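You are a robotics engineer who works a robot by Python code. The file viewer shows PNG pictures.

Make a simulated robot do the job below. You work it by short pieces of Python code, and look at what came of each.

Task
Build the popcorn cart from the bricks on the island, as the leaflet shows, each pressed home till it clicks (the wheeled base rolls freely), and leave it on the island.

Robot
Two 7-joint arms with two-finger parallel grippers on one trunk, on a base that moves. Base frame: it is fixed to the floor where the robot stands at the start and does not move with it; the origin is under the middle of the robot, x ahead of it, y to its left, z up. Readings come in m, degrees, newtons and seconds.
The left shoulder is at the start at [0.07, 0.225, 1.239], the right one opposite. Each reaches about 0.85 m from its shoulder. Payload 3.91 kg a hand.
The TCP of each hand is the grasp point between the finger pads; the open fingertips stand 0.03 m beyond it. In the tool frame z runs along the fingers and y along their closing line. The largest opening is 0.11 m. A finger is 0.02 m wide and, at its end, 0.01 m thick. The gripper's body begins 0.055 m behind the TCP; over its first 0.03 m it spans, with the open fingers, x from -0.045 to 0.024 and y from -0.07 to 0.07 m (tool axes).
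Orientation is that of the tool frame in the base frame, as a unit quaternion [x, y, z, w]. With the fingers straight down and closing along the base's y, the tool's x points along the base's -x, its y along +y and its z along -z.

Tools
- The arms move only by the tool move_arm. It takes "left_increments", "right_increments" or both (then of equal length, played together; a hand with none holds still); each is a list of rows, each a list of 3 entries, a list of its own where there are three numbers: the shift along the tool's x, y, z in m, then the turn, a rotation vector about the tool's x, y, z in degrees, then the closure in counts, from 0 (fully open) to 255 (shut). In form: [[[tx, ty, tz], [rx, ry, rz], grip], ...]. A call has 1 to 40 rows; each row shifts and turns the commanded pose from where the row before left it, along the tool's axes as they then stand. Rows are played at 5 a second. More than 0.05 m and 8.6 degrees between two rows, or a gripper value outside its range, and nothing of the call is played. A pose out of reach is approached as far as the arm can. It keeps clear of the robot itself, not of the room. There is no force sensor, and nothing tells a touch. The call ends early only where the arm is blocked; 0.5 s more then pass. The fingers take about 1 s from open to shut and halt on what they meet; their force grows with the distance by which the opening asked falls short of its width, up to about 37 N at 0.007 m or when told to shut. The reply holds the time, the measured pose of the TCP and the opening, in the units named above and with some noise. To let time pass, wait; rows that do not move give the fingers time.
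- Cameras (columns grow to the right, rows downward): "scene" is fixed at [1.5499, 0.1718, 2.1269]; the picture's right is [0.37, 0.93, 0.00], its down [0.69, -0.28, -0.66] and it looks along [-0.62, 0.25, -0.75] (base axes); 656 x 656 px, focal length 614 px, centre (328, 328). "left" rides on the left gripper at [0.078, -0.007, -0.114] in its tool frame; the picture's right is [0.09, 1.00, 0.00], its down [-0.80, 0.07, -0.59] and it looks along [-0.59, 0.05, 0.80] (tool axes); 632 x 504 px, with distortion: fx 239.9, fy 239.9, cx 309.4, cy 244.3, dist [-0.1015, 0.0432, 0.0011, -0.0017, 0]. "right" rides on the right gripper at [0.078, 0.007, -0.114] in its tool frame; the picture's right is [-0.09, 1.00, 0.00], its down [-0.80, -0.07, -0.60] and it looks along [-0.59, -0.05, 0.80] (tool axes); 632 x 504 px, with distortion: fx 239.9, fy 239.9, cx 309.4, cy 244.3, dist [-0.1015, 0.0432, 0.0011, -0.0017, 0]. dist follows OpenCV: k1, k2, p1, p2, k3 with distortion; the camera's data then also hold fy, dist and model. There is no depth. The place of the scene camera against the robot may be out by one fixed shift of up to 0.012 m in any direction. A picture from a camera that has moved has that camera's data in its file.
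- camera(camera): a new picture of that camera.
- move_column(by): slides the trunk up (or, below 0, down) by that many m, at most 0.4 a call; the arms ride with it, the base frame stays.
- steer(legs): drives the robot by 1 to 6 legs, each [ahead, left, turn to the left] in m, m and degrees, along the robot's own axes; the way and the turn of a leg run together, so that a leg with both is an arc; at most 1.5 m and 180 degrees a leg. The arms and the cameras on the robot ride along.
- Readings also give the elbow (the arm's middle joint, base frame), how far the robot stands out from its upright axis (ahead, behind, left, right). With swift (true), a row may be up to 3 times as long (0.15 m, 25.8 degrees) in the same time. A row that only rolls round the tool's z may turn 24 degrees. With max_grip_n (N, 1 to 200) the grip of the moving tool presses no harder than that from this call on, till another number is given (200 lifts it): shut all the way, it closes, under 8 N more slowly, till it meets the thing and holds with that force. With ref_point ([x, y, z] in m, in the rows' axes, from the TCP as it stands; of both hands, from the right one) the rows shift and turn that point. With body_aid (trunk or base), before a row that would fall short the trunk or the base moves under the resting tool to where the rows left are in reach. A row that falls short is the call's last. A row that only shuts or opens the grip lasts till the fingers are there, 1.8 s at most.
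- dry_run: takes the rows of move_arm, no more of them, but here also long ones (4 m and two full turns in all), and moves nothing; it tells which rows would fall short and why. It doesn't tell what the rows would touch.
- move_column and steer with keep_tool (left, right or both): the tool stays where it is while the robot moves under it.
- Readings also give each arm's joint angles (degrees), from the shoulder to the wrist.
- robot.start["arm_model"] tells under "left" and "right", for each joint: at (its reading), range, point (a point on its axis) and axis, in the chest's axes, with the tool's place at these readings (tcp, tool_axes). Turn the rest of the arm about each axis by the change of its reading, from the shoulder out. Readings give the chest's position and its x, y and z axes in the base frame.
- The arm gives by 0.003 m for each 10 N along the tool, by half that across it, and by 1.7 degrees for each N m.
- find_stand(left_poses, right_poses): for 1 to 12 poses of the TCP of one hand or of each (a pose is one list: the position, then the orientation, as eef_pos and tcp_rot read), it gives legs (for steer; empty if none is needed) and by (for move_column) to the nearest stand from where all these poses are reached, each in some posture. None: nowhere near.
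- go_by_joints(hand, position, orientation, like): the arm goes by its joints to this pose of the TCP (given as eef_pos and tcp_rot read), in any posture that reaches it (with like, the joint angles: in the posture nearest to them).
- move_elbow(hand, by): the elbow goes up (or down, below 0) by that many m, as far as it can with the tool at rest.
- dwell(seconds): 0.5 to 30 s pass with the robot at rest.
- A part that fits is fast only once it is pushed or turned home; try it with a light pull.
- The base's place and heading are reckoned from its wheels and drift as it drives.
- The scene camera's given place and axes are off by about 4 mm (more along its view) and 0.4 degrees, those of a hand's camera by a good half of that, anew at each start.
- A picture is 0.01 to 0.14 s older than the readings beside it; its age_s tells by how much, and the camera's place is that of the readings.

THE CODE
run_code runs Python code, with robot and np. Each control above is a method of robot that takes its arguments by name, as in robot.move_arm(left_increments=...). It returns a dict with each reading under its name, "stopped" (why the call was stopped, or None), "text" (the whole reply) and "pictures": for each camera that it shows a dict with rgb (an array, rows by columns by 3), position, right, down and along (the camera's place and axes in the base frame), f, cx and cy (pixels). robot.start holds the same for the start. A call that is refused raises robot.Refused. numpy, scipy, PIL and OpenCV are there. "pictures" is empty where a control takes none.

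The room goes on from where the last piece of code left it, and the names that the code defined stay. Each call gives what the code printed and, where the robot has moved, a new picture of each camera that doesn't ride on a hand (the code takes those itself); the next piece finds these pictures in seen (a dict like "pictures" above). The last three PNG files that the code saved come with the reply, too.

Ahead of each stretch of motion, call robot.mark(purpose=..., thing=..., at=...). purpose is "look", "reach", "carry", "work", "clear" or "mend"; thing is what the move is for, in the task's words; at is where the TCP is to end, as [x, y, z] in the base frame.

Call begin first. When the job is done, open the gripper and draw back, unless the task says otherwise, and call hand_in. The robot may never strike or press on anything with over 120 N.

Request:
begin()

```text
The code runs in /workdir/runs/start0.
clock: 0.0
left_eef_pos: [0.3003, 0.415, 1.1233]
left_tcp_rot: [0.0, 1.0, 0.0, -0.001]
left_opening: 0.1104
left_joint angles: [23.5, 135.3, -17.3, 129.7, -69.8, 38.4, 120.2]
left_elbow: [0.0054, 0.44, 1.4369]
right_eef_pos: [0.3752, 0.0249, 1.2526]
right_tcp_rot: [0.0, 1.0, -0.001, -0.001]
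right_opening: 0.11
right_joint angles: [146.9, 7.8, -102.4, 93.8, -83.7, 55.8, 172.7]
right_elbow: [0.2371, -0.2454, 1.4866]
trunk travel left (down, up): [-0.734, 0.206]
robot x, y, heading: [-0.0002, 0.0001, 0.0]
stands out: [0.42, 0.265, 0.52, 0.303]
chest position: [0.0031, 0.0031, 1.2377]
chest axes: [[1.0, 0.0, -0.0025], [0.0, 1.0, -0.0018], [0.0025, 0.0018, 1.0]]
at 0 s; pictures: scene
```

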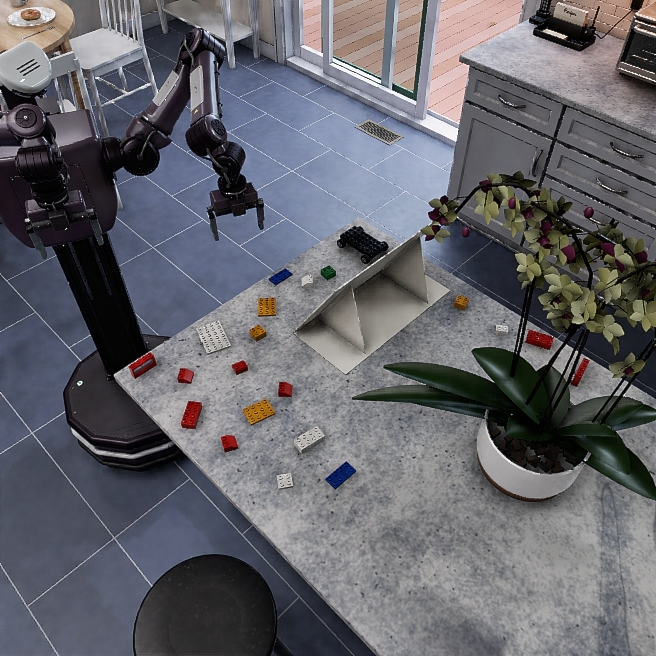

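```python
from PIL import Image
import cv2, json
print(robot.start.keys())
print(robot.start['text'])
print(robot.start['arm_model'])
def save(p,name,scale=1,crop=None):
    im=Image.fromarray(p['rgb'])
    if crop: im=im.crop(crop)
    if scale!=1: im=im.resize((int(im.width*scale),int(im.height*scale)),Image.LANCZOS)
    im.save(name)
L0=robot.camera(camera='left'); R0=robot.camera(camera='right')
print(L0['text'])
l0=L0['pictures']['left']; r0=R0['pictures']['right']
print({k:v for k,v in l0.items() if k!='rgb'})
s0=robot.start['pictures']['scene']
print({k:v for k,v in s0.items() if k!='rgb'})
save(l0,'l0.png',2); save(r0,'r0.png',2); save(s0,'s0.png',3,(100,200,480,520))
```

```text
dict_keys(['stopped', 'text', 'clock', 'left_eef_pos', 'left_tcp_rot', 'left_opening', 'left_joint angles', 'left_elbow', 'right_eef_pos', 'right_tcp_rot', 'right_opening', 'right_joint angles', 'right_elbow', 'trunk travel left (down, up)', 'robot x, y, heading', 'stands out', 'chest position', 'chest axes', 'pictures', 'arm_model'])
clock: 0.0
left_eef_pos: [0.3003, 0.415, 1.1233]
left_tcp_rot: [0.0, 1.0, 0.0, -0.001]
left_opening: 0.1104
left_joint angles: [23.5, 135.3, -17.3, 129.7, -69.8, 38.4, 120.2]
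left_elbow: [0.0054, 0.44, 1.4369]
right_eef_pos: [0.3752, 0.0249, 1.2526]
right_tcp_rot: [0.0, 1.0, -0.001, -0.001]
right_opening: 0.11
right_joint angles: [146.9, 7.8, -102.4, 93.8, -83.7, 55.8, 172.7]
right_elbow: [0.2371, -0.2454, 1.4866]
trunk travel left (down, up): [-0.734, 0.206]
robot x, y, heading: [-0.0002, 0.0001, 0.0]
stands out: [0.42, 0.265, 0.52, 0.303]
chest position: [0.0031, 0.0031, 1.2377]
chest axes: [[1.0, 0.0, -0.0025], [0.0, 1.0, -0.0018], [0.0025, 0.0018, 1.0]]
{'left': {'at': [23.5, 135.33, -17.3, 129.66, -69.76, 38.45, 120.19], 'range': [[-66.0, 170.0], [-23.0, 147.0], [-147.0, 147.0], [2.0, 144.0], [-84.0, 84.0], [-115.0, 115.0], [-172.0, 172.0]], 'point': [[0.0669, 0.1528, 0.0006], [0.0669, 0.2228, 0.0008], [0.0412, 0.2859, 0.0595], [0.0004, 0.4375, 0.2004], [0.2705, 0.3697, 0.1363], [0.2941, 0.4102, 0.0777], [0.2943, 0.4103, 0.0227]], 'axis': [[0.0, -1.0, -0.0018], [0.916, -0.0007, 0.4011], [0.2853, -0.7019, -0.6527], [-0.0031, 0.6803, -0.7329], [-0.3921, -0.6751, -0.6249], [-0.8642, 0.5032, -0.0013], [-0.0032, -0.0028, 1.0]], 'slides': [False, False, False, False, False, False, False], 'tcp': [0.2947, 0.4107, -0.1123], 'tool_axes': [[-1.0, 0.0004, -0.0032], [0.0004, 1.0, 0.0028], [0.0032, 0.0028, -1.0]]}, 'right': {'at': [146.88, 7.77, -102.37, 93.75, -83.69, 55.77, 172.75], 'range': [[-66.0, 170.0], [-23.0, 147.0], [-147.0, 147.0], [2.0, 144.0], [-84.0, 84.0], [-115.0, 115.0], [-172.0, 172.0]], 'point': [[0.0669, -0.1572, 0.0001], [0.0669, -0.2272, 0.0], [0.1154, -0.2396, 0.0747], [0.2337, -0.2489, 0.2491], [0.3063, 0.0274, 0.2491], [0.368, 0.0197, 0.2071], [0.3682, 0.0198, 0.1521]], 'axis': [[0.0, -1.0, -0.0018], [0.8389, 0.001, -0.5443], [0.5393, -0.1367, 0.8309], [-0.8036, 0.2113, 0.5564], [0.5546, -0.0731, 0.8289], [0.1261, 0.992, 0.0031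], [0.0042, 0.0026, -1.0]], 'slides': [False, False, False, False, False, False, False], 'tcp': [0.3688, 0.0202, 0.0171], 'tool_axes': [[-1.0, -0.0001, -0.0042], [-0.0001, 1.0, 0.0026], [0.0042, 0.0026, -1.0]]}}
taken
{'position': array([0.2243, 0.4074, 1.2381]), 'right': array([-0.0886,  0.9961,  0.0012]), 'down': array([0.8013, 0.0705, 0.5941]), 'along': array([ 0.5917,  0.0536, -0.8044]), 'f': 239.9, 'cx': 309.4, 'cy': 244.3, 'fy': 239.9, 'dist': array([-0.1015,  0.0432,  0.0011, -0.0017,  0.    ]), 'model': 'radial', 'age_s': 0.043}
{'position': array([1.5499, 0.1718, 2.1269]), 'right': array([0.3748, 0.9271, 0.    ]), 'down': array([ 0.6935, -0.2803, -0.6637]), 'along': array([-0.6153,  0.2487, -0.748 ]), 'f': 614.5, 'cx': 328.0, 'cy': 328.0, 'age_s': 0.046}
at 0 s; pictures: l0.png, r0.png, s0.png
```

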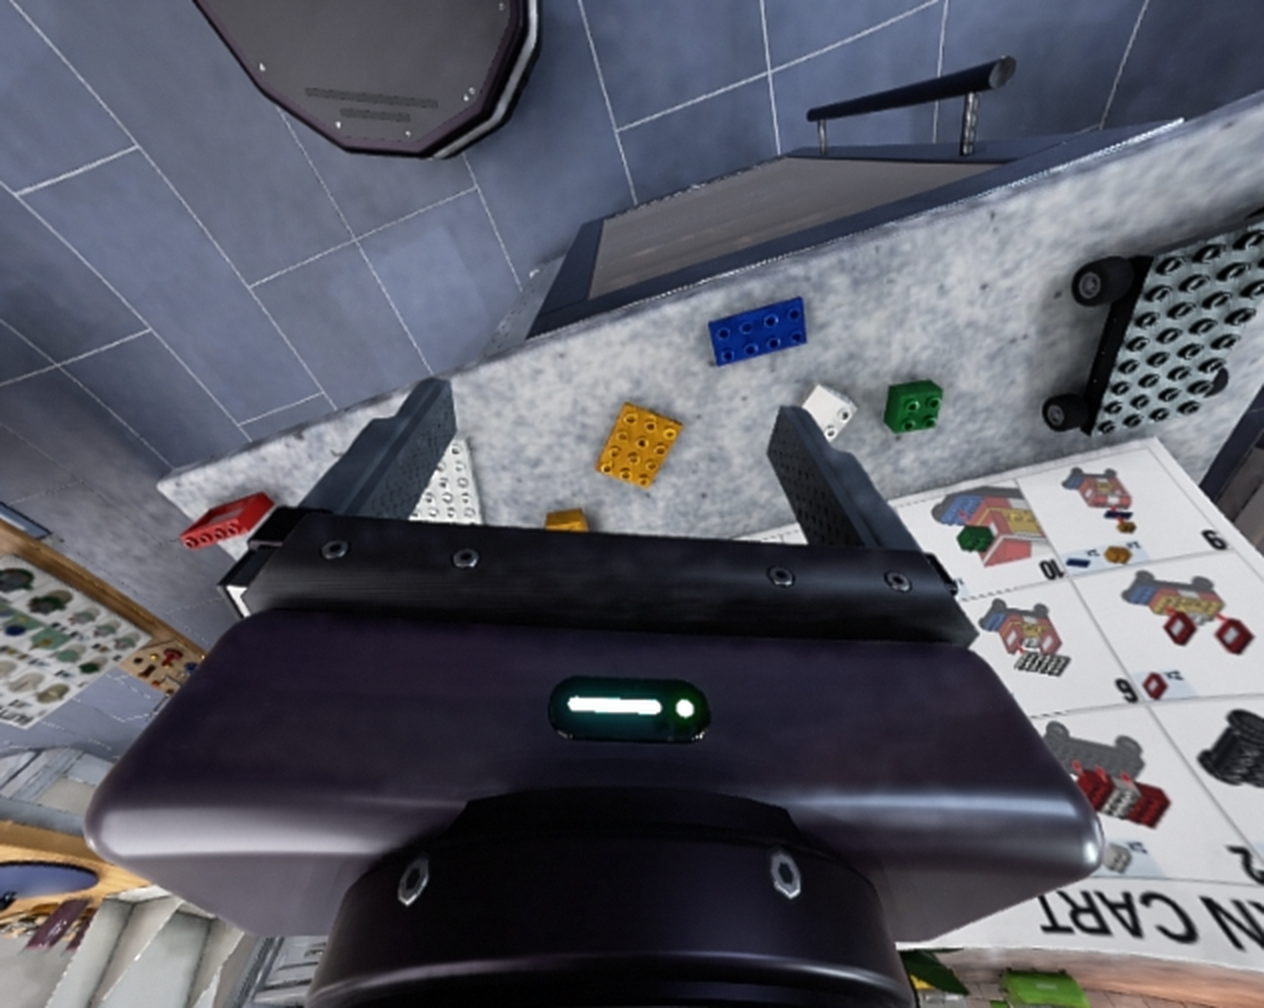

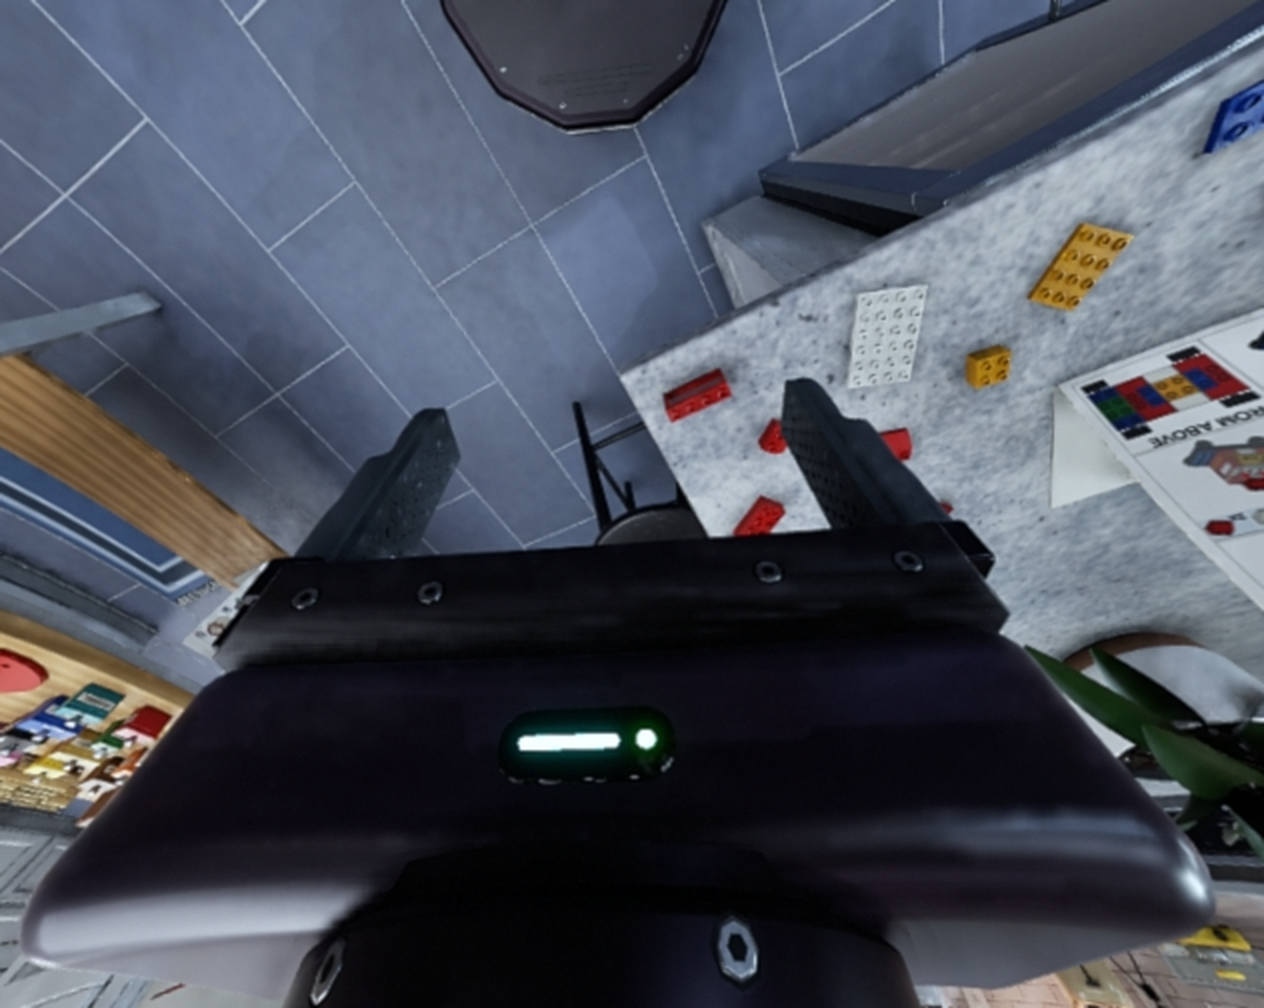

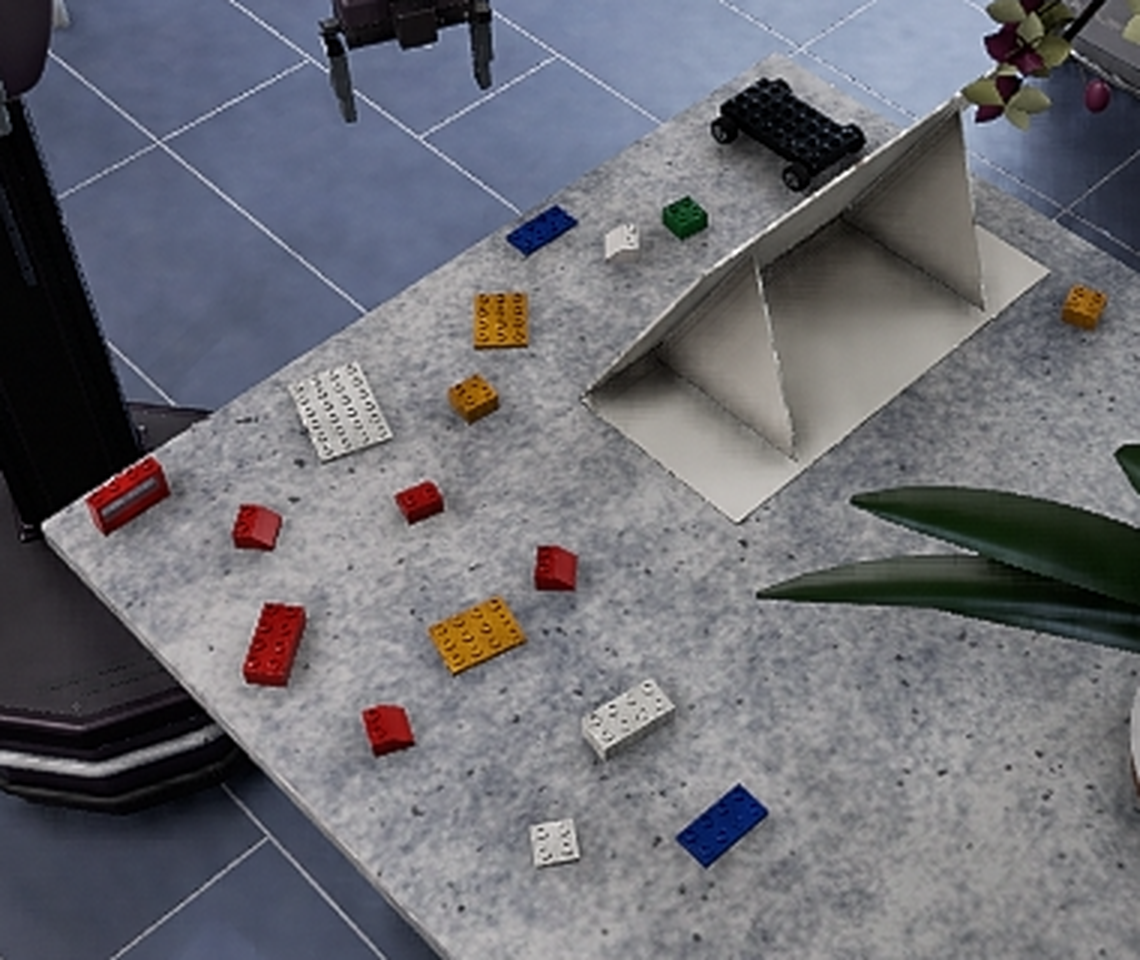

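```python
lib = r'''
import numpy as np, cv2
from PIL import Image, ImageDraw
from scipy.spatial.transform import Rotation as Rot
def save(p,name,scale=1,crop=None,rot=0):
    im=Image.fromarray(p['rgb'] if isinstance(p,dict) else p)
    if crop: im=im.crop(crop)
    if scale!=1: im=im.resize((int(im.width*scale),int(im.height*scale)),Image.LANCZOS)
    if rot: im=im.rotate(rot,expand=True)
    im.save(name)
def camR(p):
    R=np.array([p['right'],p['down'],p['along']],float)
    U,S,Vt=np.linalg.svd(R); return U@Vt
def proj(p,X):
    X=np.atleast_2d(np.array(X,float)); c=(X-np.array(p['position']))@camR(p).T
    x=c[:,0]/c[:,2]; y=c[:,1]/c[:,2]
    if 'dist' in p:
        k1,k2,p1,p2,k3=p['dist']; r2=x*x+y*y; f=1+k1*r2+k2*r2*r2+k3*r2**3
        x,y=x*f+2*p1*x*y+p2*(r2+2*x*x), y*f+p1*(r2+2*y*y)+2*p2*x*y
    return np.stack([p['f']*x+p['cx'],p.get('fy',p['f'])*y+p['cy']],1)
def ray(p,uv):
    uv=np.atleast_2d(np.array(uv,float))
    xd=(uv[:,0]-p['cx'])/p['f']; yd=(uv[:,1]-p['cy'])/p.get('fy',p['f'])
    x,y=xd.copy(),yd.copy()
    if 'dist' in p:
        k1,k2,p1,p2,k3=p['dist']
        for i in range(40):
            r2=x*x+y*y; f=1+k1*r2+k2*r2*r2+k3*r2**3
            x,y=(xd-2*p1*x*y-p2*(r2+2*x*x))/f,(yd-p1*(r2+2*y*y)-2*p2*x*y)/f
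    d=np.stack([x,y,np.ones_like(x)],1)@camR(p)
    return d/np.linalg.norm(d,axis=1,keepdims=True)
def onz(p,uv,z):
    d=ray(p,uv); o=np.array(p['position']); t=(z-o[2])/d[:,2]
    return o+d*t[:,None]
def tri(obs):
    A=np.zeros((3,3)); b=np.zeros(3)
    for p,uv in obs:
        d=ray(p,uv)[0]; M=np.eye(3)-np.outer(d,d); A+=M; b+=M@np.array(p['position'])
    X=np.linalg.solve(A,b)
    return X,[np.round(proj(p,X)[0]-np.array(uv),1) for p,uv in obs]
def ortho(p,O,ex,ey,w,h,res):
    # picture of plane: O is top-left, ex to right, ey down
    nx,ny=int(w/res),int(h/res)
    gx,gy=np.meshgrid((np.arange(nx)+.5)*res,(np.arange(ny)+.5)*res)
    X=np.array(O)+gx.reshape(-1,1)*np.array(ex)+gy.reshape(-1,1)*np.array(ey)
    uv=proj(p,X).reshape(ny,nx,2).astype(np.float32)
    return cv2.remap(p['rgb'],uv[...,0]-PIXOFF,uv[...,1]-PIXOFF,cv2.INTER_CUBIC)
PIXOFF=0.0
'''
open('lib.py','w').write(lib); exec(lib)
np.set_printoptions(precision=4,suppress=True,linewidth=160)
def S3(u,v): return (100+u/3-.5,200+v/3-.5)
def H2(u,v): return (u/2-.5,v/2-.5)
print('corner',tri([(s0,S3(43,525)),(l0,H2(158,484)),(r0,H2(620,375))]))
print('orange plate',tri([(s0,S3(501,318)),(l0,H2(640,444)),(r0,H2(1082,266))]))
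print('blue',tri([(s0,S3(541,228)),(l0,H2(758,331))]))
print('white plate',tri([(s0,S3(339,410)),(r0,H2(888,336))]))
print('leaflet bl',tri([(s0,S3(585,398)),(r0,H2(1058,385))]))
save(l0,'a.png',5,(430,200,632,490),180); save(r0,'b.png',7,(510,140,632,320),180); save(s0,'c.png',5,(420,270,620,410))
```

```text
corner (array([0.4924, 0.0213, 0.9101]), [array([-2. ,  0.4]), array([-0.1, -1. ]), array([2.4, 0.6])])
orange plate (array([0.4149, 0.4455, 0.9168]), [array([-1.6,  0.2]), array([3.1, 0.1]), array([-0.9,  0.9])])
blue (array([0.3191, 0.5164, 0.9165]), [array([-1.7,  0.9]), array([3.9, 0.7])])
white plate (array([0.4671, 0.2839, 0.9147]), [array([-0.4,  0.4]), array([ 0.8, -0.2])])
leaflet bl (array([0.5337, 0.4866, 0.913 ]), [array([-0.4,  0.7]), array([ 1.3, -0.2])])
at 0 s; pictures: a.png, b.png, c.png
```

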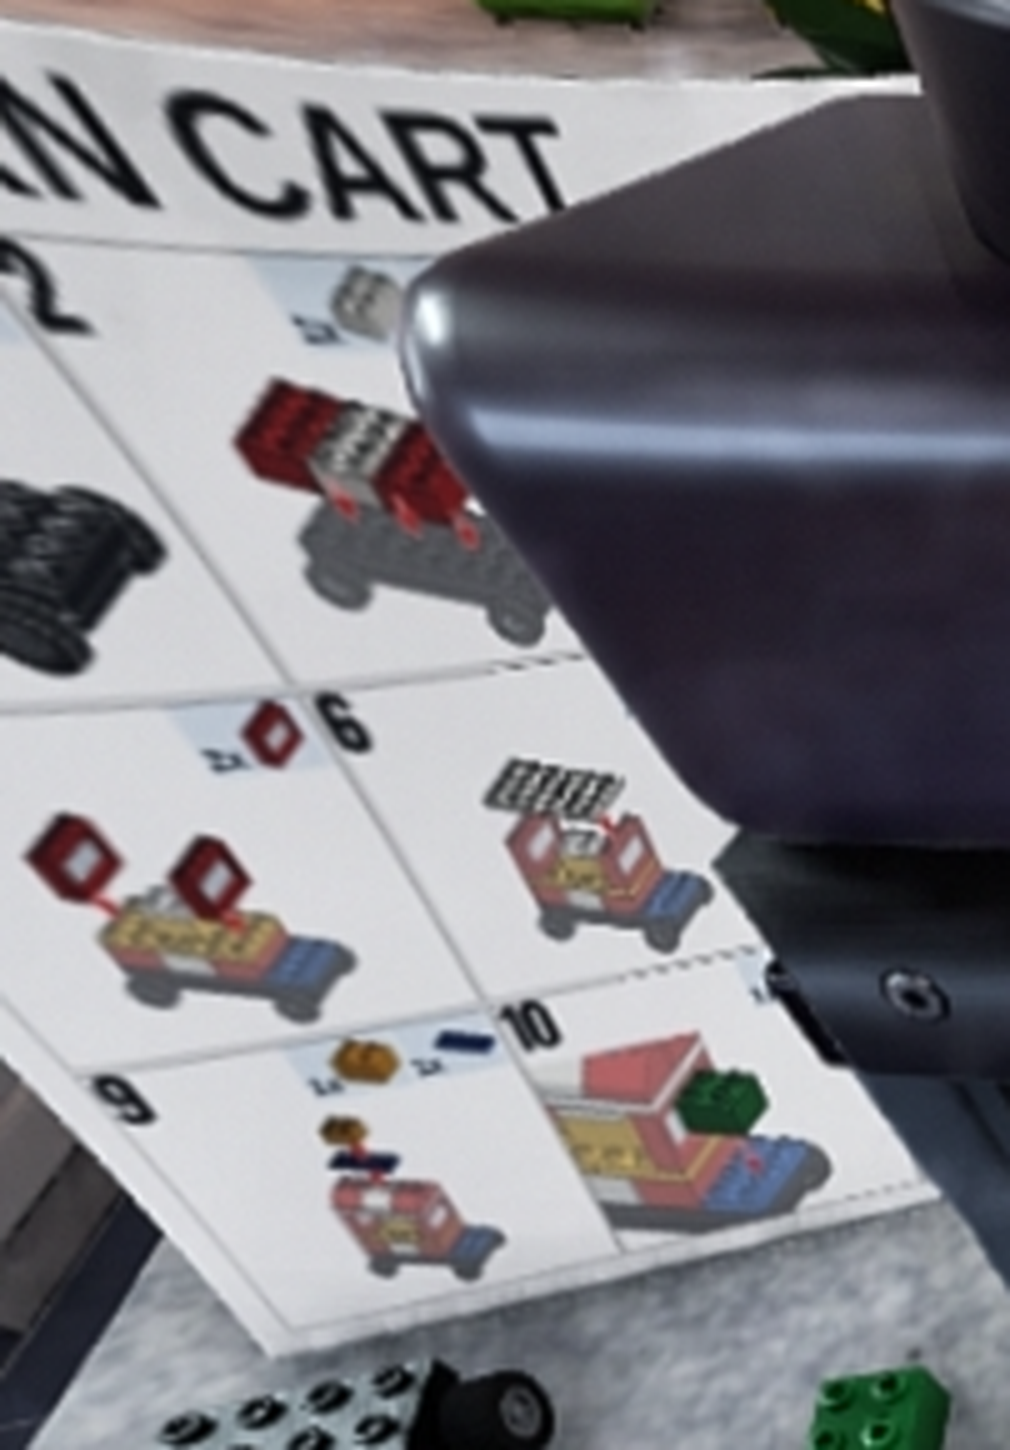

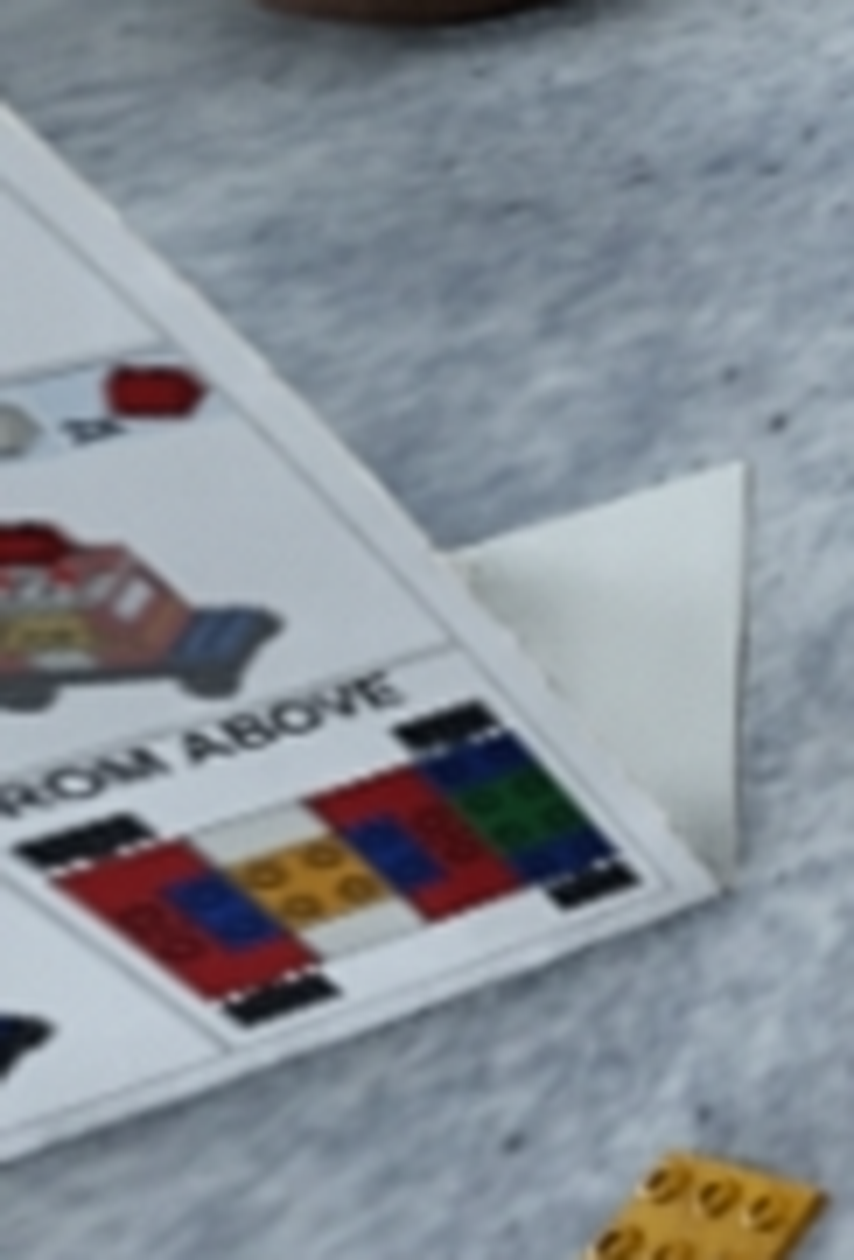

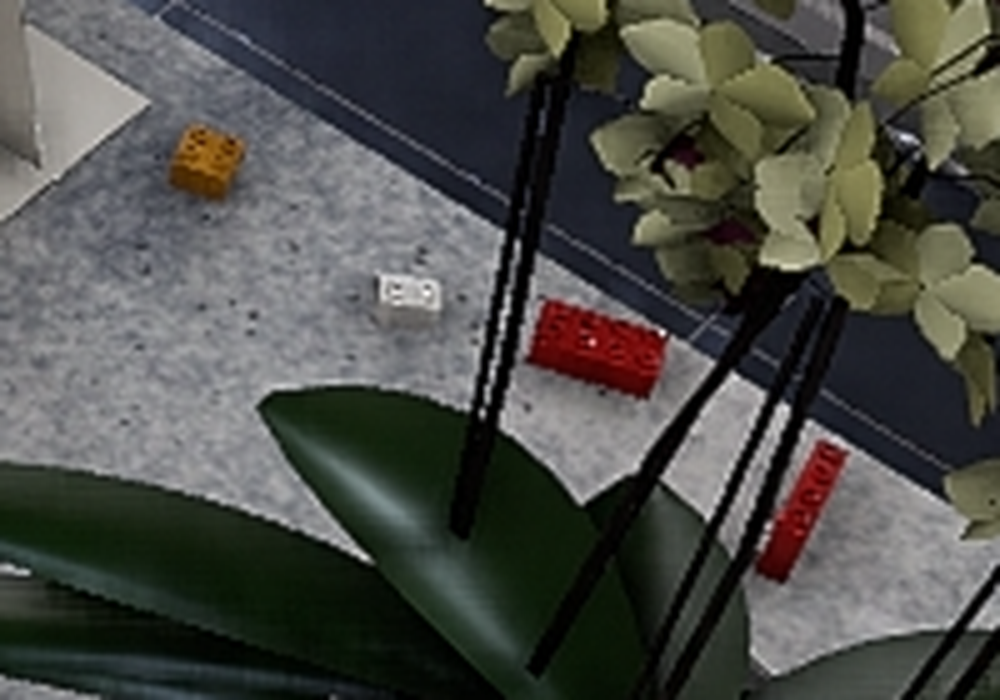

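```python
def topmap(p,z,x0,x1,y0,y1,res,name=None,grid=0.1):
    im=ortho(p,[x1,y1,z],[0,-1,0],[-1,0,0],y1-y0,x1-x0,res)
    I=Image.fromarray(im); d=ImageDraw.Draw(I)
    if grid:
        for x in np.arange(np.ceil(x0/grid)*grid,x1,grid):
            v=(x1-x)/res; d.line([(0,v),(12,v)],fill=(255,255,0)); d.text((14,v-5),'%.2f'%x,fill=(255,255,0))
            for y in np.arange(np.ceil(y0/grid)*grid,y1,grid):
                u=(y1-y)/res; d.line([(u-3,v),(u+3,v)],fill=(0,255,255)); d.line([(u,v-3),(u,v+3)],fill=(0,255,255))
        for y in np.arange(np.ceil(y0/grid)*grid,y1,grid):
            u=(y1-y)/res; d.text((u-10,2),'%.2f'%y,fill=(255,255,0))
    if name: I.save(name)
    return I
topmap(s0,0.915,-0.1,1.5,-0.2,1.4,0.00125,'a.png')
print('leaflet left-bottom',onz(l0,[H2(1155,437)],0.912))
print('base back corners',onz(s0,[S3(740,522),S3(1049,270),S3(585,402)],0.911))
save(s0,'b.png',2)
```

```text
leaflet left-bottom [[0.3704 0.8671 0.912 ]]
base back corners [[0.7066 0.5613 0.911 ]
 [0.5432 0.9448 0.911 ]
 [0.5346 0.4874 0.911 ]]
at 0 s; pictures: a.png, b.png
```

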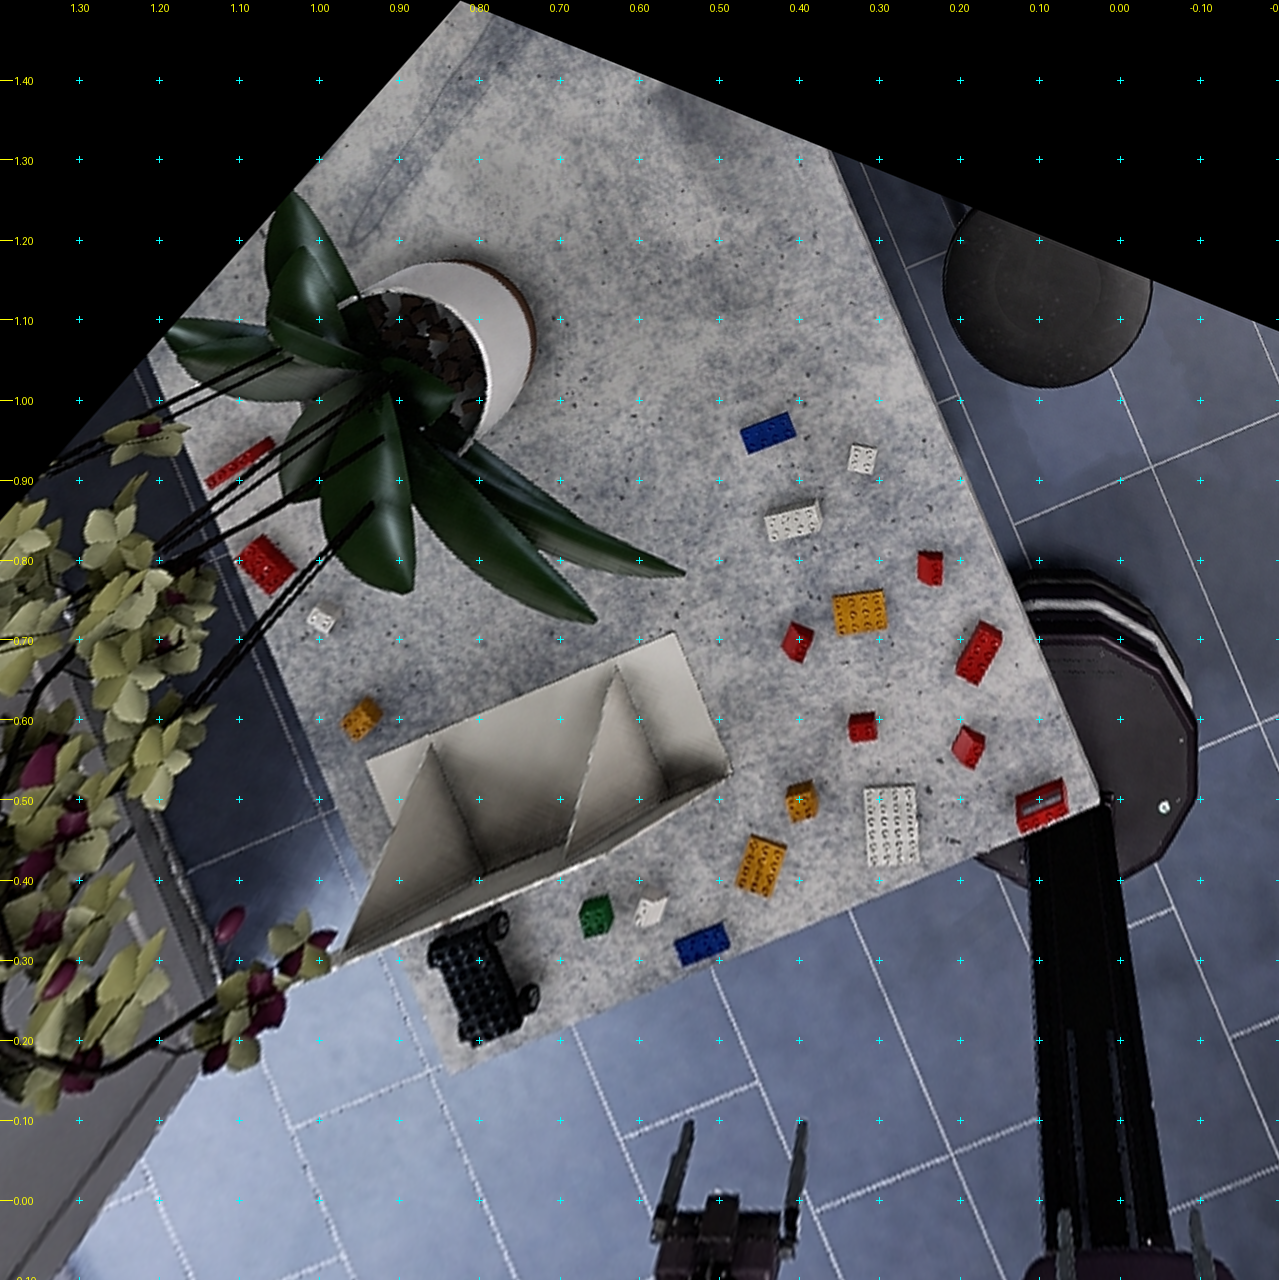

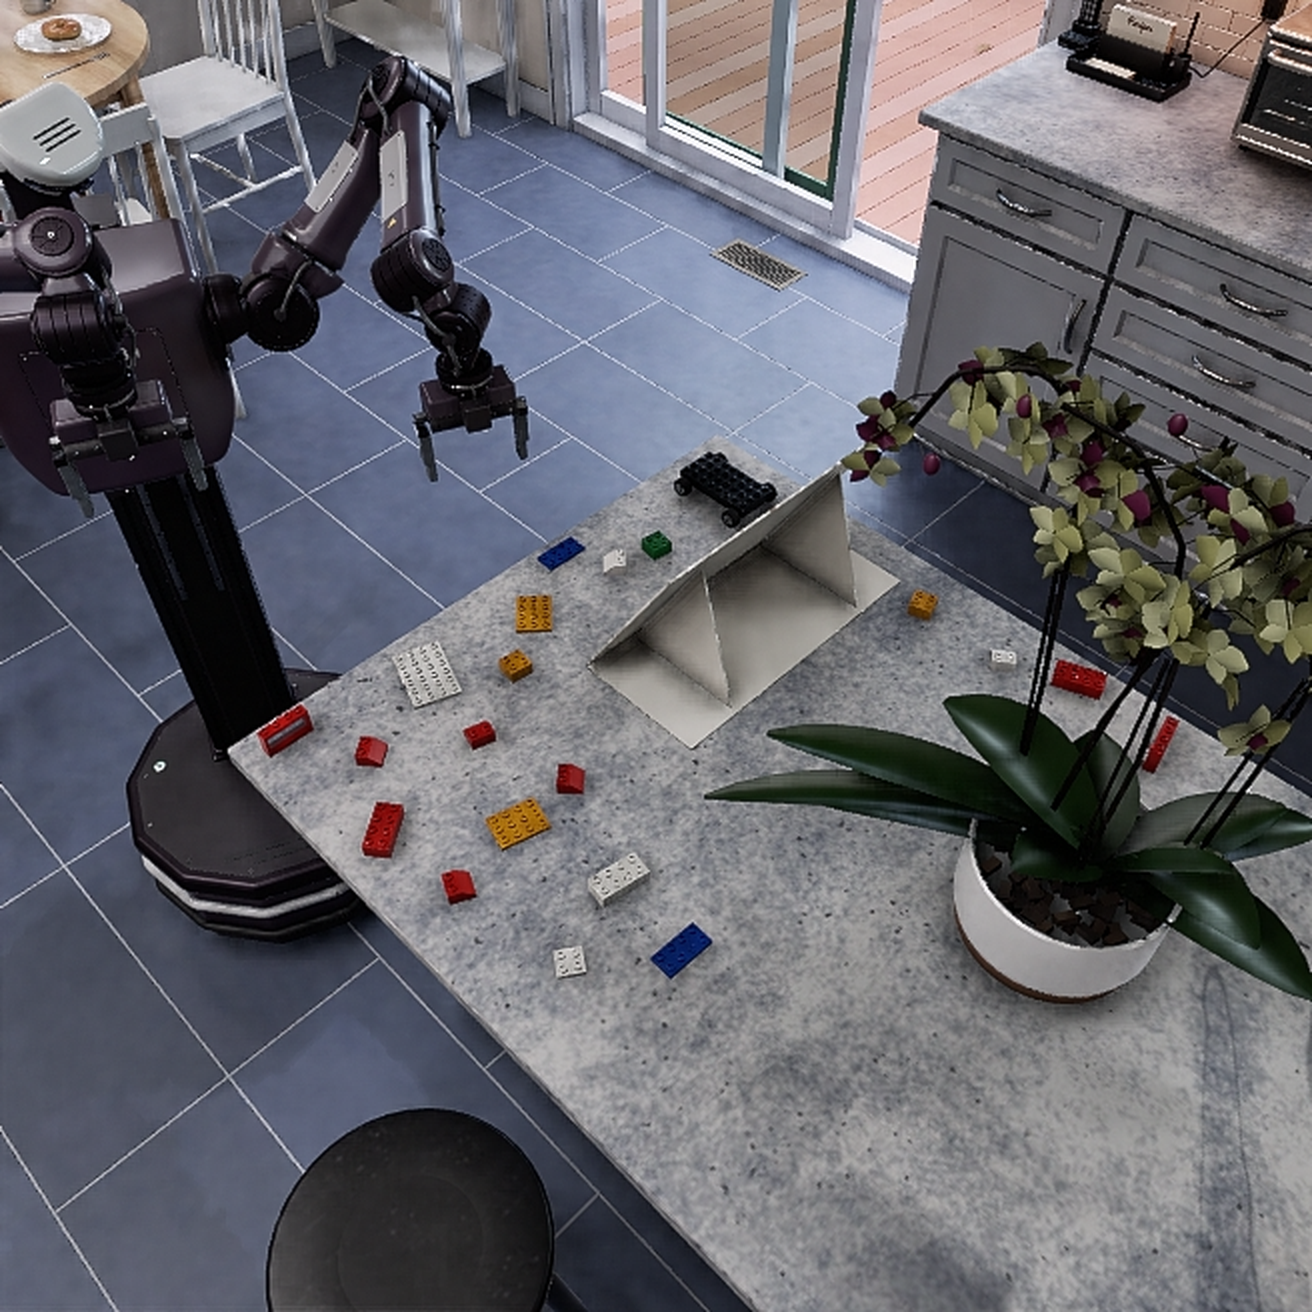

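```python
ZT=0.910
def S2(u,v): return (u/2-.5,v/2-.5)
A=onz(s0,[S2(229,748)],ZT)[0]; B=onz(s0,[S2(716,436)],ZT)[0]; C=onz(s0,[S2(752,1310)],ZT)[0]; D=onz(s0,[S2(1310,792)],ZT)[0]
print(A,B,C,D)
print(np.degrees(np.arctan2(*(C-A)[[1,0]])),np.degrees(np.arctan2(*(D-B)[[1,0]])),np.degrees(np.arctan2(*(B-A)[[1,0]]))-90)
th=np.radians(22.4); eu=np.array([np.cos(th),np.sin(th),0]); ev=np.array([-np.sin(th),np.cos(th),0]); ez=np.array([0,0,1.])
O=np.array([A[0],A[1],0])
def uv(X): X=np.atleast_2d(X)-O; return np.stack([X@eu,X@ev,X[:,2]],1)
def W(u,v,z): return O+u*eu+v*ev+z*ez
print('B',uv(B),'robot',uv([0,0,0]))
LB=np.array([0.3704,0.8671,0.912]); RB=np.array([0.5337,0.4866,0.913]); print(uv(LB),uv(RB))
# top left corner of leaflet
d=ray(s0,[S2(841,467)])[0]; o=s0['position']; e=(LB-RB)/np.linalg.norm(LB-RB)
t=((LB-o)@e)/(d@e); TL=o+t*d; print('TL',TL,uv(TL),np.linalg.norm(TL-LB))
print('counter corner',uv(onz(s0,[S2(921,114),S2(1310,262)],0.91)))
print('counter foot',uv(onz(s0,[S2(893,405),S2(1040,500)],0.1)))
print('door sill',uv(onz(s0,[S2(575,130),S2(900,290)],0.0)))
print('chair',uv(onz(s0,[S2(312,185),S2(240,415),S2(465,135),S2(213,275)],0.0)))
print('stool',uv(onz(s0,[S2(410,1255),S2(410,1110),S2(268,1255),S2(552,1255)],0.65)))
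print('pot',uv(onz(s0,[S2(1065,1000),S2(958,930)],0.91)))
print('robot base front',onz(r0,[H2(600,130),H2(690,90),H2(480,80)],0.1),onz(r0,[H2(600,120),H2(690,85),H2(480,75)],0.25))
print('cab corner',tri([(l0,H2(583,224)),(r0,H2(762,173))]),uv(tri([(l0,H2(583,224)),(r0,H2(762,173))])[0]))
print('handle',uv(tri([(l0,H2(810,116)),(r0,H2(978,45))])[0]))
print('back panel',uv(onz(r0,[H2(703,224)],0.0)))
print('stool legs',uv(onz(r0,[H2(577,403),H2(630,484)],0.0)))
up=(TL-LB)/np.linalg.norm(TL-LB)
for p,n in((l0,'a.png'),(r0,'b.png')):
    Image.fromarray(ortho(p,LB+up*0.31+e*0.01,-e,-up,0.44,0.32,0.0004)).save(n)
```

```text
[0.4897 0.0269 0.91  ] [0.1523 0.837  0.91  ] [1.309  0.3614 0.91  ] [1.0459 1.2251 0.91  ]
22.204920407696022 23.475569145404613 22.61603877895776
B [[-0.0033  0.8775  0.91  ]] robot [[-0.463   0.1617  0.    ]]
[[0.2098 0.8222 0.912 ]] [[0.2158 0.4082 0.913 ]]
TL [0.4326 0.8942 1.0449] [[0.2777 0.8235 1.0449]] 0.14920236463526004
counter corner [[-0.4627  2.0021  0.91  ]
 [ 0.4117  2.0336  0.91  ]]
counter foot [[-0.4528  2.0782  0.1   ]
 [ 0.0443  2.034   0.1   ]]
door sill [[-2.4065  2.6729  0.    ]
 [-0.8806  2.6776  0.    ]]
chair [[-2.7419  1.7353  0.    ]
 [-1.7786  0.8501  0.    ]
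 [-2.6624  2.3544  0.    ]
 [-2.4707  1.179   0.    ]]
stool [[ 0.5462 -0.1788  0.65  ]
 [ 0.4138 -0.0797  0.65  ]
 [ 0.4347 -0.2926  0.65  ]
 [ 0.6577 -0.065   0.65  ]]
pot [[0.9145 0.4543 0.91  ]
 [0.7853 0.4409 0.91  ]]
robot base front [[ 0.2543 -0.006   0.1   ]
 [ 0.2     0.1909  0.1   ]
 [ 0.1446 -0.2455  0.1   ]] [[ 0.2436  0.0005  0.25  ]
 [ 0.2042  0.1723  0.25  ]
 [ 0.1558 -0.2106  0.25  ]]
cab corner (array([0.3617, 0.3448, 0.1312]), [array([0. , 0.2]), array([-0. , -0.2])]) [[0.0028 0.3427 0.1312]]
handle [[-0.0248  0.8209  0.0894]]
back panel [[0.0647 0.1956 0.    ]]
stool legs [[ 0.3588 -0.3505  0.    ]
 [ 0.7151 -0.3439  0.    ]]
at 0 s; pictures: a.png, b.png
```

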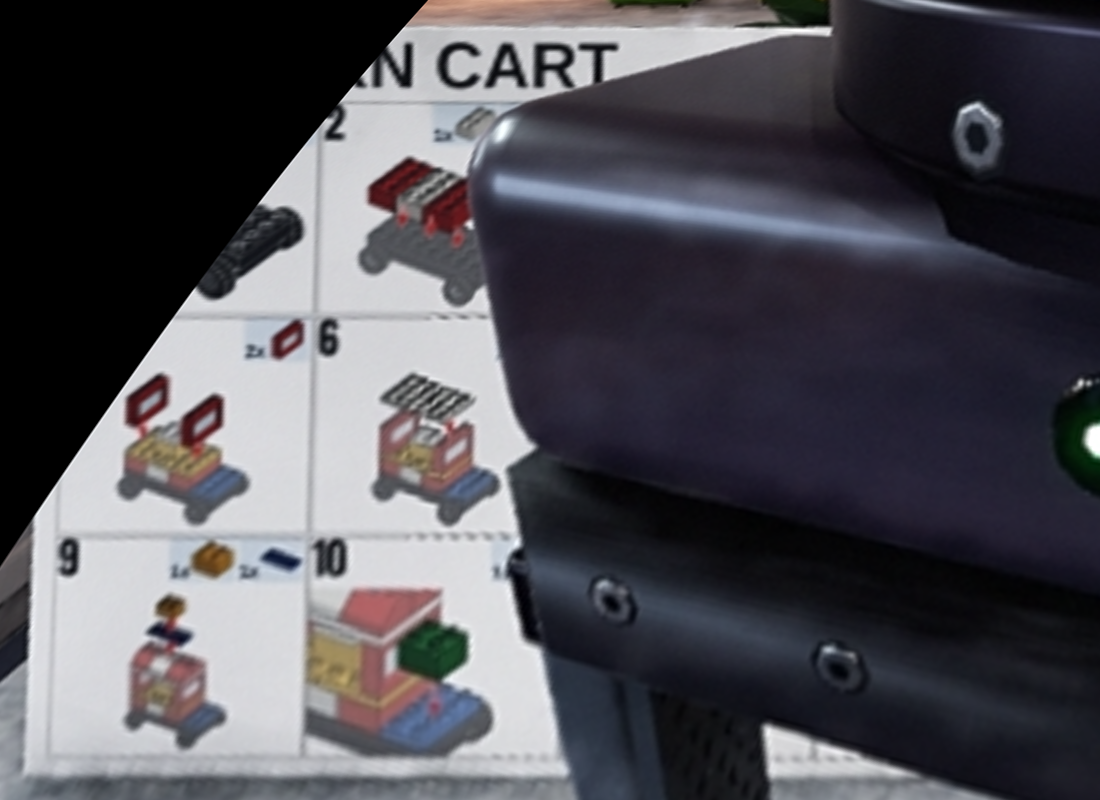

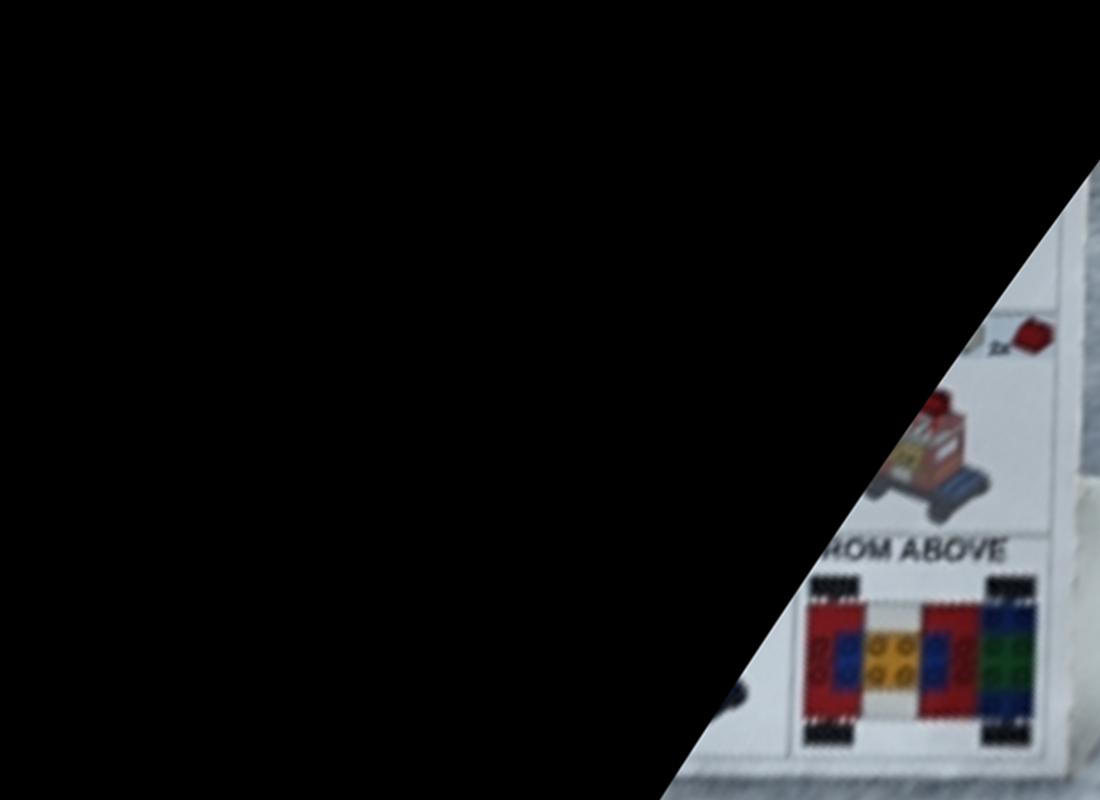

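```python
def overlay(p,segs,name,scale=3,crop=None,col=(255,0,255),rot=0):
    im=Image.fromarray(p['rgb']); c=crop or (0,0,im.width,im.height)
    im=im.crop(c).resize((int((c[2]-c[0])*scale),int((c[3]-c[1])*scale)),Image.LANCZOS); d=ImageDraw.Draw(im)
    for s in segs:
        s=np.array(s); pts=np.concatenate([np.linspace(s[i],s[i+1],6) for i in range(len(s)-1)])
        q=(proj(p,pts)+.5-np.array(c[:2]))*scale
        d.line([tuple(x) for x in q],fill=col,width=1)
    if rot: im=im.rotate(rot,expand=True)
    if name: im.save(name)
    return im
overlay(s0,[[LB,RB,RB+up*.297,LB+up*.297,LB]],'a.png',5,(270,170,480,390))
print(up,uv(LB+up*.297))
```

```text
[0.4172 0.1814 0.8906] [[0.3449 0.8248 1.1765]]
at 0 s; pictures: a.png
```

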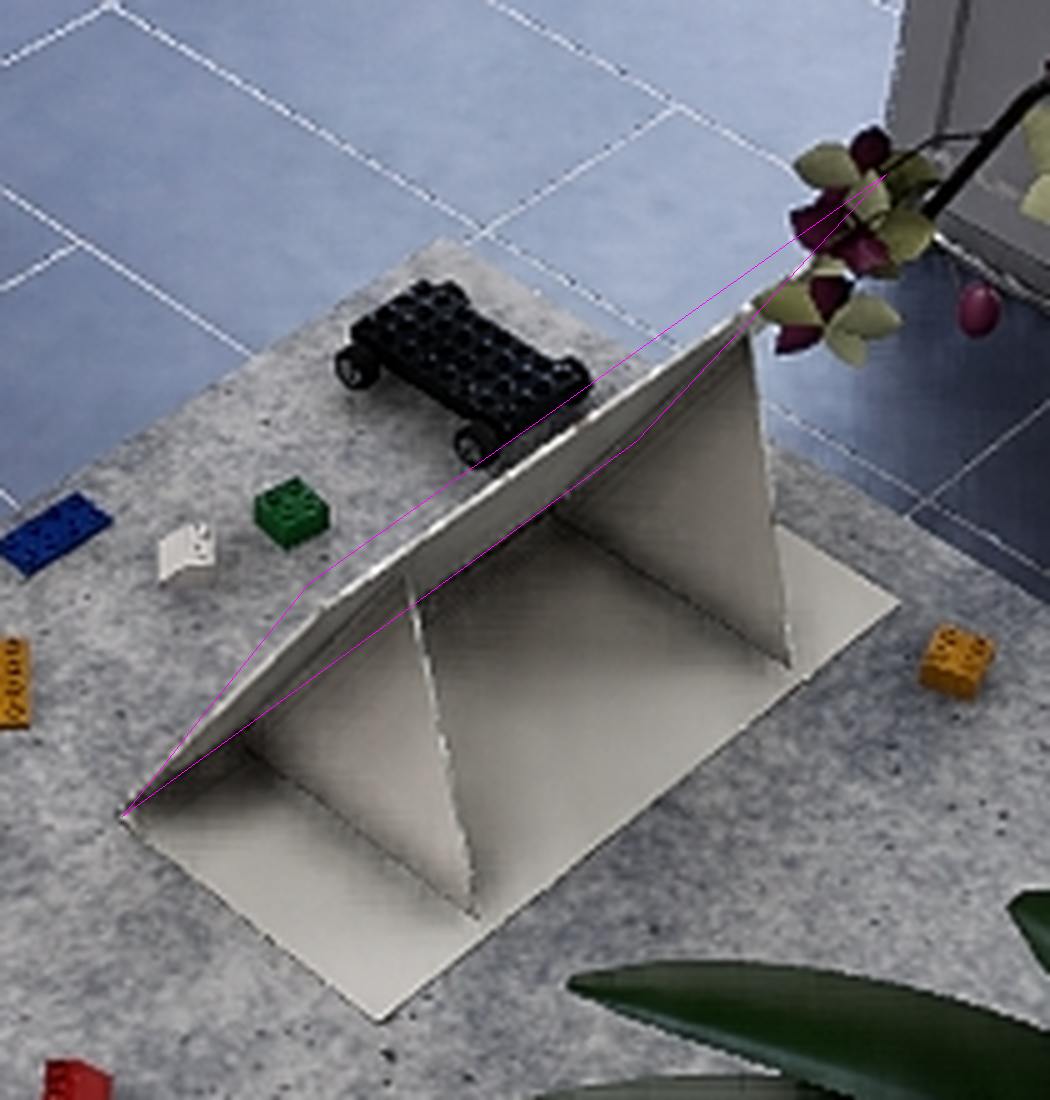

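```python
import time,datetime,os
print(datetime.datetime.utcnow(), os.cpu_count())
lib2 = r'''
from scipy.spatial.transform import Slerp
from scipy.optimize import least_squares, minimize
def T(p,R):
    M=np.eye(4); M[:3,:3]=R; M[:3,3]=p; return M
def Rz(a): return Rot.from_euler('z',a,degrees=True).as_matrix()
def Ry(a): return Rot.from_euler('y',a,degrees=True).as_matrix()
def Rx(a): return Rot.from_euler('x',a,degrees=True).as_matrix()
DOWN=np.diag([-1.,1,-1])
def Rd(yaw,pitch=0): # fingers down; yaw about base z (0: camera on the -x side); pitch>0 swings fingers away from the camera side
    return Rz(yaw)@Ry(-pitch)@DOWN
def yawof(R): return np.degrees(np.arctan2(-R[0,1],R[1,1]))
def pose(r,h): return T(r[h+'_eef_pos'],Rot.from_quat(r[h+'_tcp_rot']).as_matrix())
def wrap(a,m=360): return (a+m/2)%m-m/2
AM=robot.start['arm_model']
def fk(h,q,full=False):
    m=AM[h]; M=np.eye(4); pts=[]; axs=[]
    for i in range(7):
        a=np.array(m['axis'][i]); a=a/np.linalg.norm(a); p=np.array(m['point'][i])
        pts.append(M[:3,:3]@p+M[:3,3]); axs.append(M[:3,:3]@a)
        t=np.radians(q[i]-m['at'][i]); K=np.array([[0,-a[2],a[1]],[a[2],0,-a[0]],[-a[1],a[0],0]])
        R=np.eye(3)+np.sin(t)*K+(1-np.cos(t))*K@K
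        M=M@T(p-R@p,R)
    E=M@T(m['tcp'],np.array(m['tool_axes']).T)
    return (E,np.array(pts),np.array(axs)) if full else E
def ik(h,G,q0,iters=60,marg=3):
    rg=np.array(AM[h]['range']); q=np.array(q0,float); lo=rg[:,0]+marg; hi=rg[:,1]-marg
    for it in range(iters):
        E,P,Ax=fk(h,q,True)
        e=np.r_[G[:3,3]-E[:3,3],0.2*Rot.from_matrix(G[:3,:3]@E[:3,:3].T).as_rotvec()]
        if np.linalg.norm(e)<2e-4: break
        J=np.r_[np.cross(Ax,E[:3,3]-P).T,0.2*Ax.T]
        for k in range(3):
            dq=J.T@np.linalg.solve(J@J.T+2e-4*np.eye(6),e)
            bad=((q<=lo+1e-6)&(dq<0))|((q>=hi-1e-6)&(dq>0))
            if not bad.any(): break
            J[:,bad]=0
        s=min(1,0.35/max(1e-9,np.abs(dq).max())); q=np.clip(q+np.degrees(dq*s),lo,hi)
    return q,np.linalg.norm(e)
def grip_of(w): return int(np.clip(round(255*(1-w/0.11)),0,255))
def rows_from(T0,poses,grips):
    rows=[]; P=T0
    for Q,g in zip(poses,grips):
        D=np.linalg.inv(P)@Q
        rows.append([[float(x) for x in D[:3,3]],[float(x) for x in Rot.from_matrix(D[:3,:3]).as_rotvec(degrees=True)],int(g)]); P=Q
    return rows
def path(T0,wps,v=0.042,w=8.0,blend=0.03,a0=0.012,vend=None):
    # smooth path through waypoints, corners rounded; returns the pose of each row and the share of the way
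    Ps=[T0]+list(wps); P=np.array([p[:3,3] for p in Ps]); Rs=Rot.from_matrix(np.array([p[:3,:3] for p in Ps]))
    seg=np.array([max(np.linalg.norm(P[i+1]-P[i]),np.degrees((Rs[i].inv()*Rs[i+1]).magnitude())*v/w,1e-6) for i in range(len(P)-1)])
    S=np.r_[0,np.cumsum(seg)]; L=S[-1]; sl=Slerp(S,Rs)
    def at(s):
        b=min(blend,s,L-s); ss=np.clip(s+np.linspace(-b,b,9),0,L)
        p=np.array([np.interp(ss,S,P[:,k]).mean() for k in range(3)])
        return T(p,sl(ss).mean().as_matrix())
    n=1
    while True:
        st=np.array([min(v,a0*(i+1),(vend or a0)*(n-i)) for i in range(n)])
        if st.sum()>=L-1e-9: break
        n+=1
    s=np.cumsum(st)*L/st.sum(); s[-1]=L
    return [at(x) for x in s], s/L
'''
open('lib2.py','w').write(lib2); exec(lib2)
CMD={h:pose(robot.start,h) for h in('left','right')}; GR={'left':0,'right':0}
for h in CMD: CMD[h][:3,:3]=DOWN
TH=22.4
CAMT={'left':np.array([0.078,-0.007,-0.114]),'right':np.array([0.078,0.007,-0.114])}
def camfrom(Tt,h):
    p0={'left':l0,'right':r0}[h]; r={'left':L0,'right':R0}[h]
    Tc=np.linalg.inv(pose(r,h))@T(p0['position'],camR(p0).T); C=Tt@Tc
    d=dict(p0); d.update(position=C[:3,3],right=C[:3,0],down=C[:3,1],along=C[:3,2]); return d
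up=eu*np.sin(np.radians(30))+ez*np.cos(np.radians(30)); nrm=eu*np.cos(np.radians(30))-ez*np.sin(np.radians(30))
LC=(LB+RB)/2
for (s,dist,lat,pit) in[(0.20,0.27,0,60),(0.22,0.25,-0.05,62),(0.24,0.21,-0.08,62),(0.15,0.20,0.0,58)]:
    R=Rd(TH,pit); cp=LC+up*s-nrm*dist+ev*lat; Tt=T(cp-R@CAMT['left'],R); c=camfrom(Tt,'left')
    print(s,dist,uv(Tt[:3,3]),np.round(proj(c,[LB,RB,RB+up*.265,LB+up*.265])).tolist())
    ps,_=path(CMD['left'],[Tt]); print(len(ps),robot.dry_run(left_increments=rows_from(CMD['left'],ps,[0]*len(ps)))['text'])
```

```text
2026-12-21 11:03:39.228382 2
Traceback (most recent call last):
  File "code6", line 79, in <module>
    R=Rd(TH,pit); cp=LC+up*s-nrm*dist+ev*lat; Tt=T(cp-R@CAMT['left'],R); c=camfrom(Tt,'left')
                                                                           ~~~~~~~^^^^^^^^^^^
  File "code6", line 74, in camfrom
    Tc=np.linalg.inv(pose(r,h))@T(p0['position'],camR(p0).T); C=Tt@Tc
                     ~~~~^^^^^
KeyError: 'left_eef_pos'
at 0 s; pictures: none, as the robot has not moved
```

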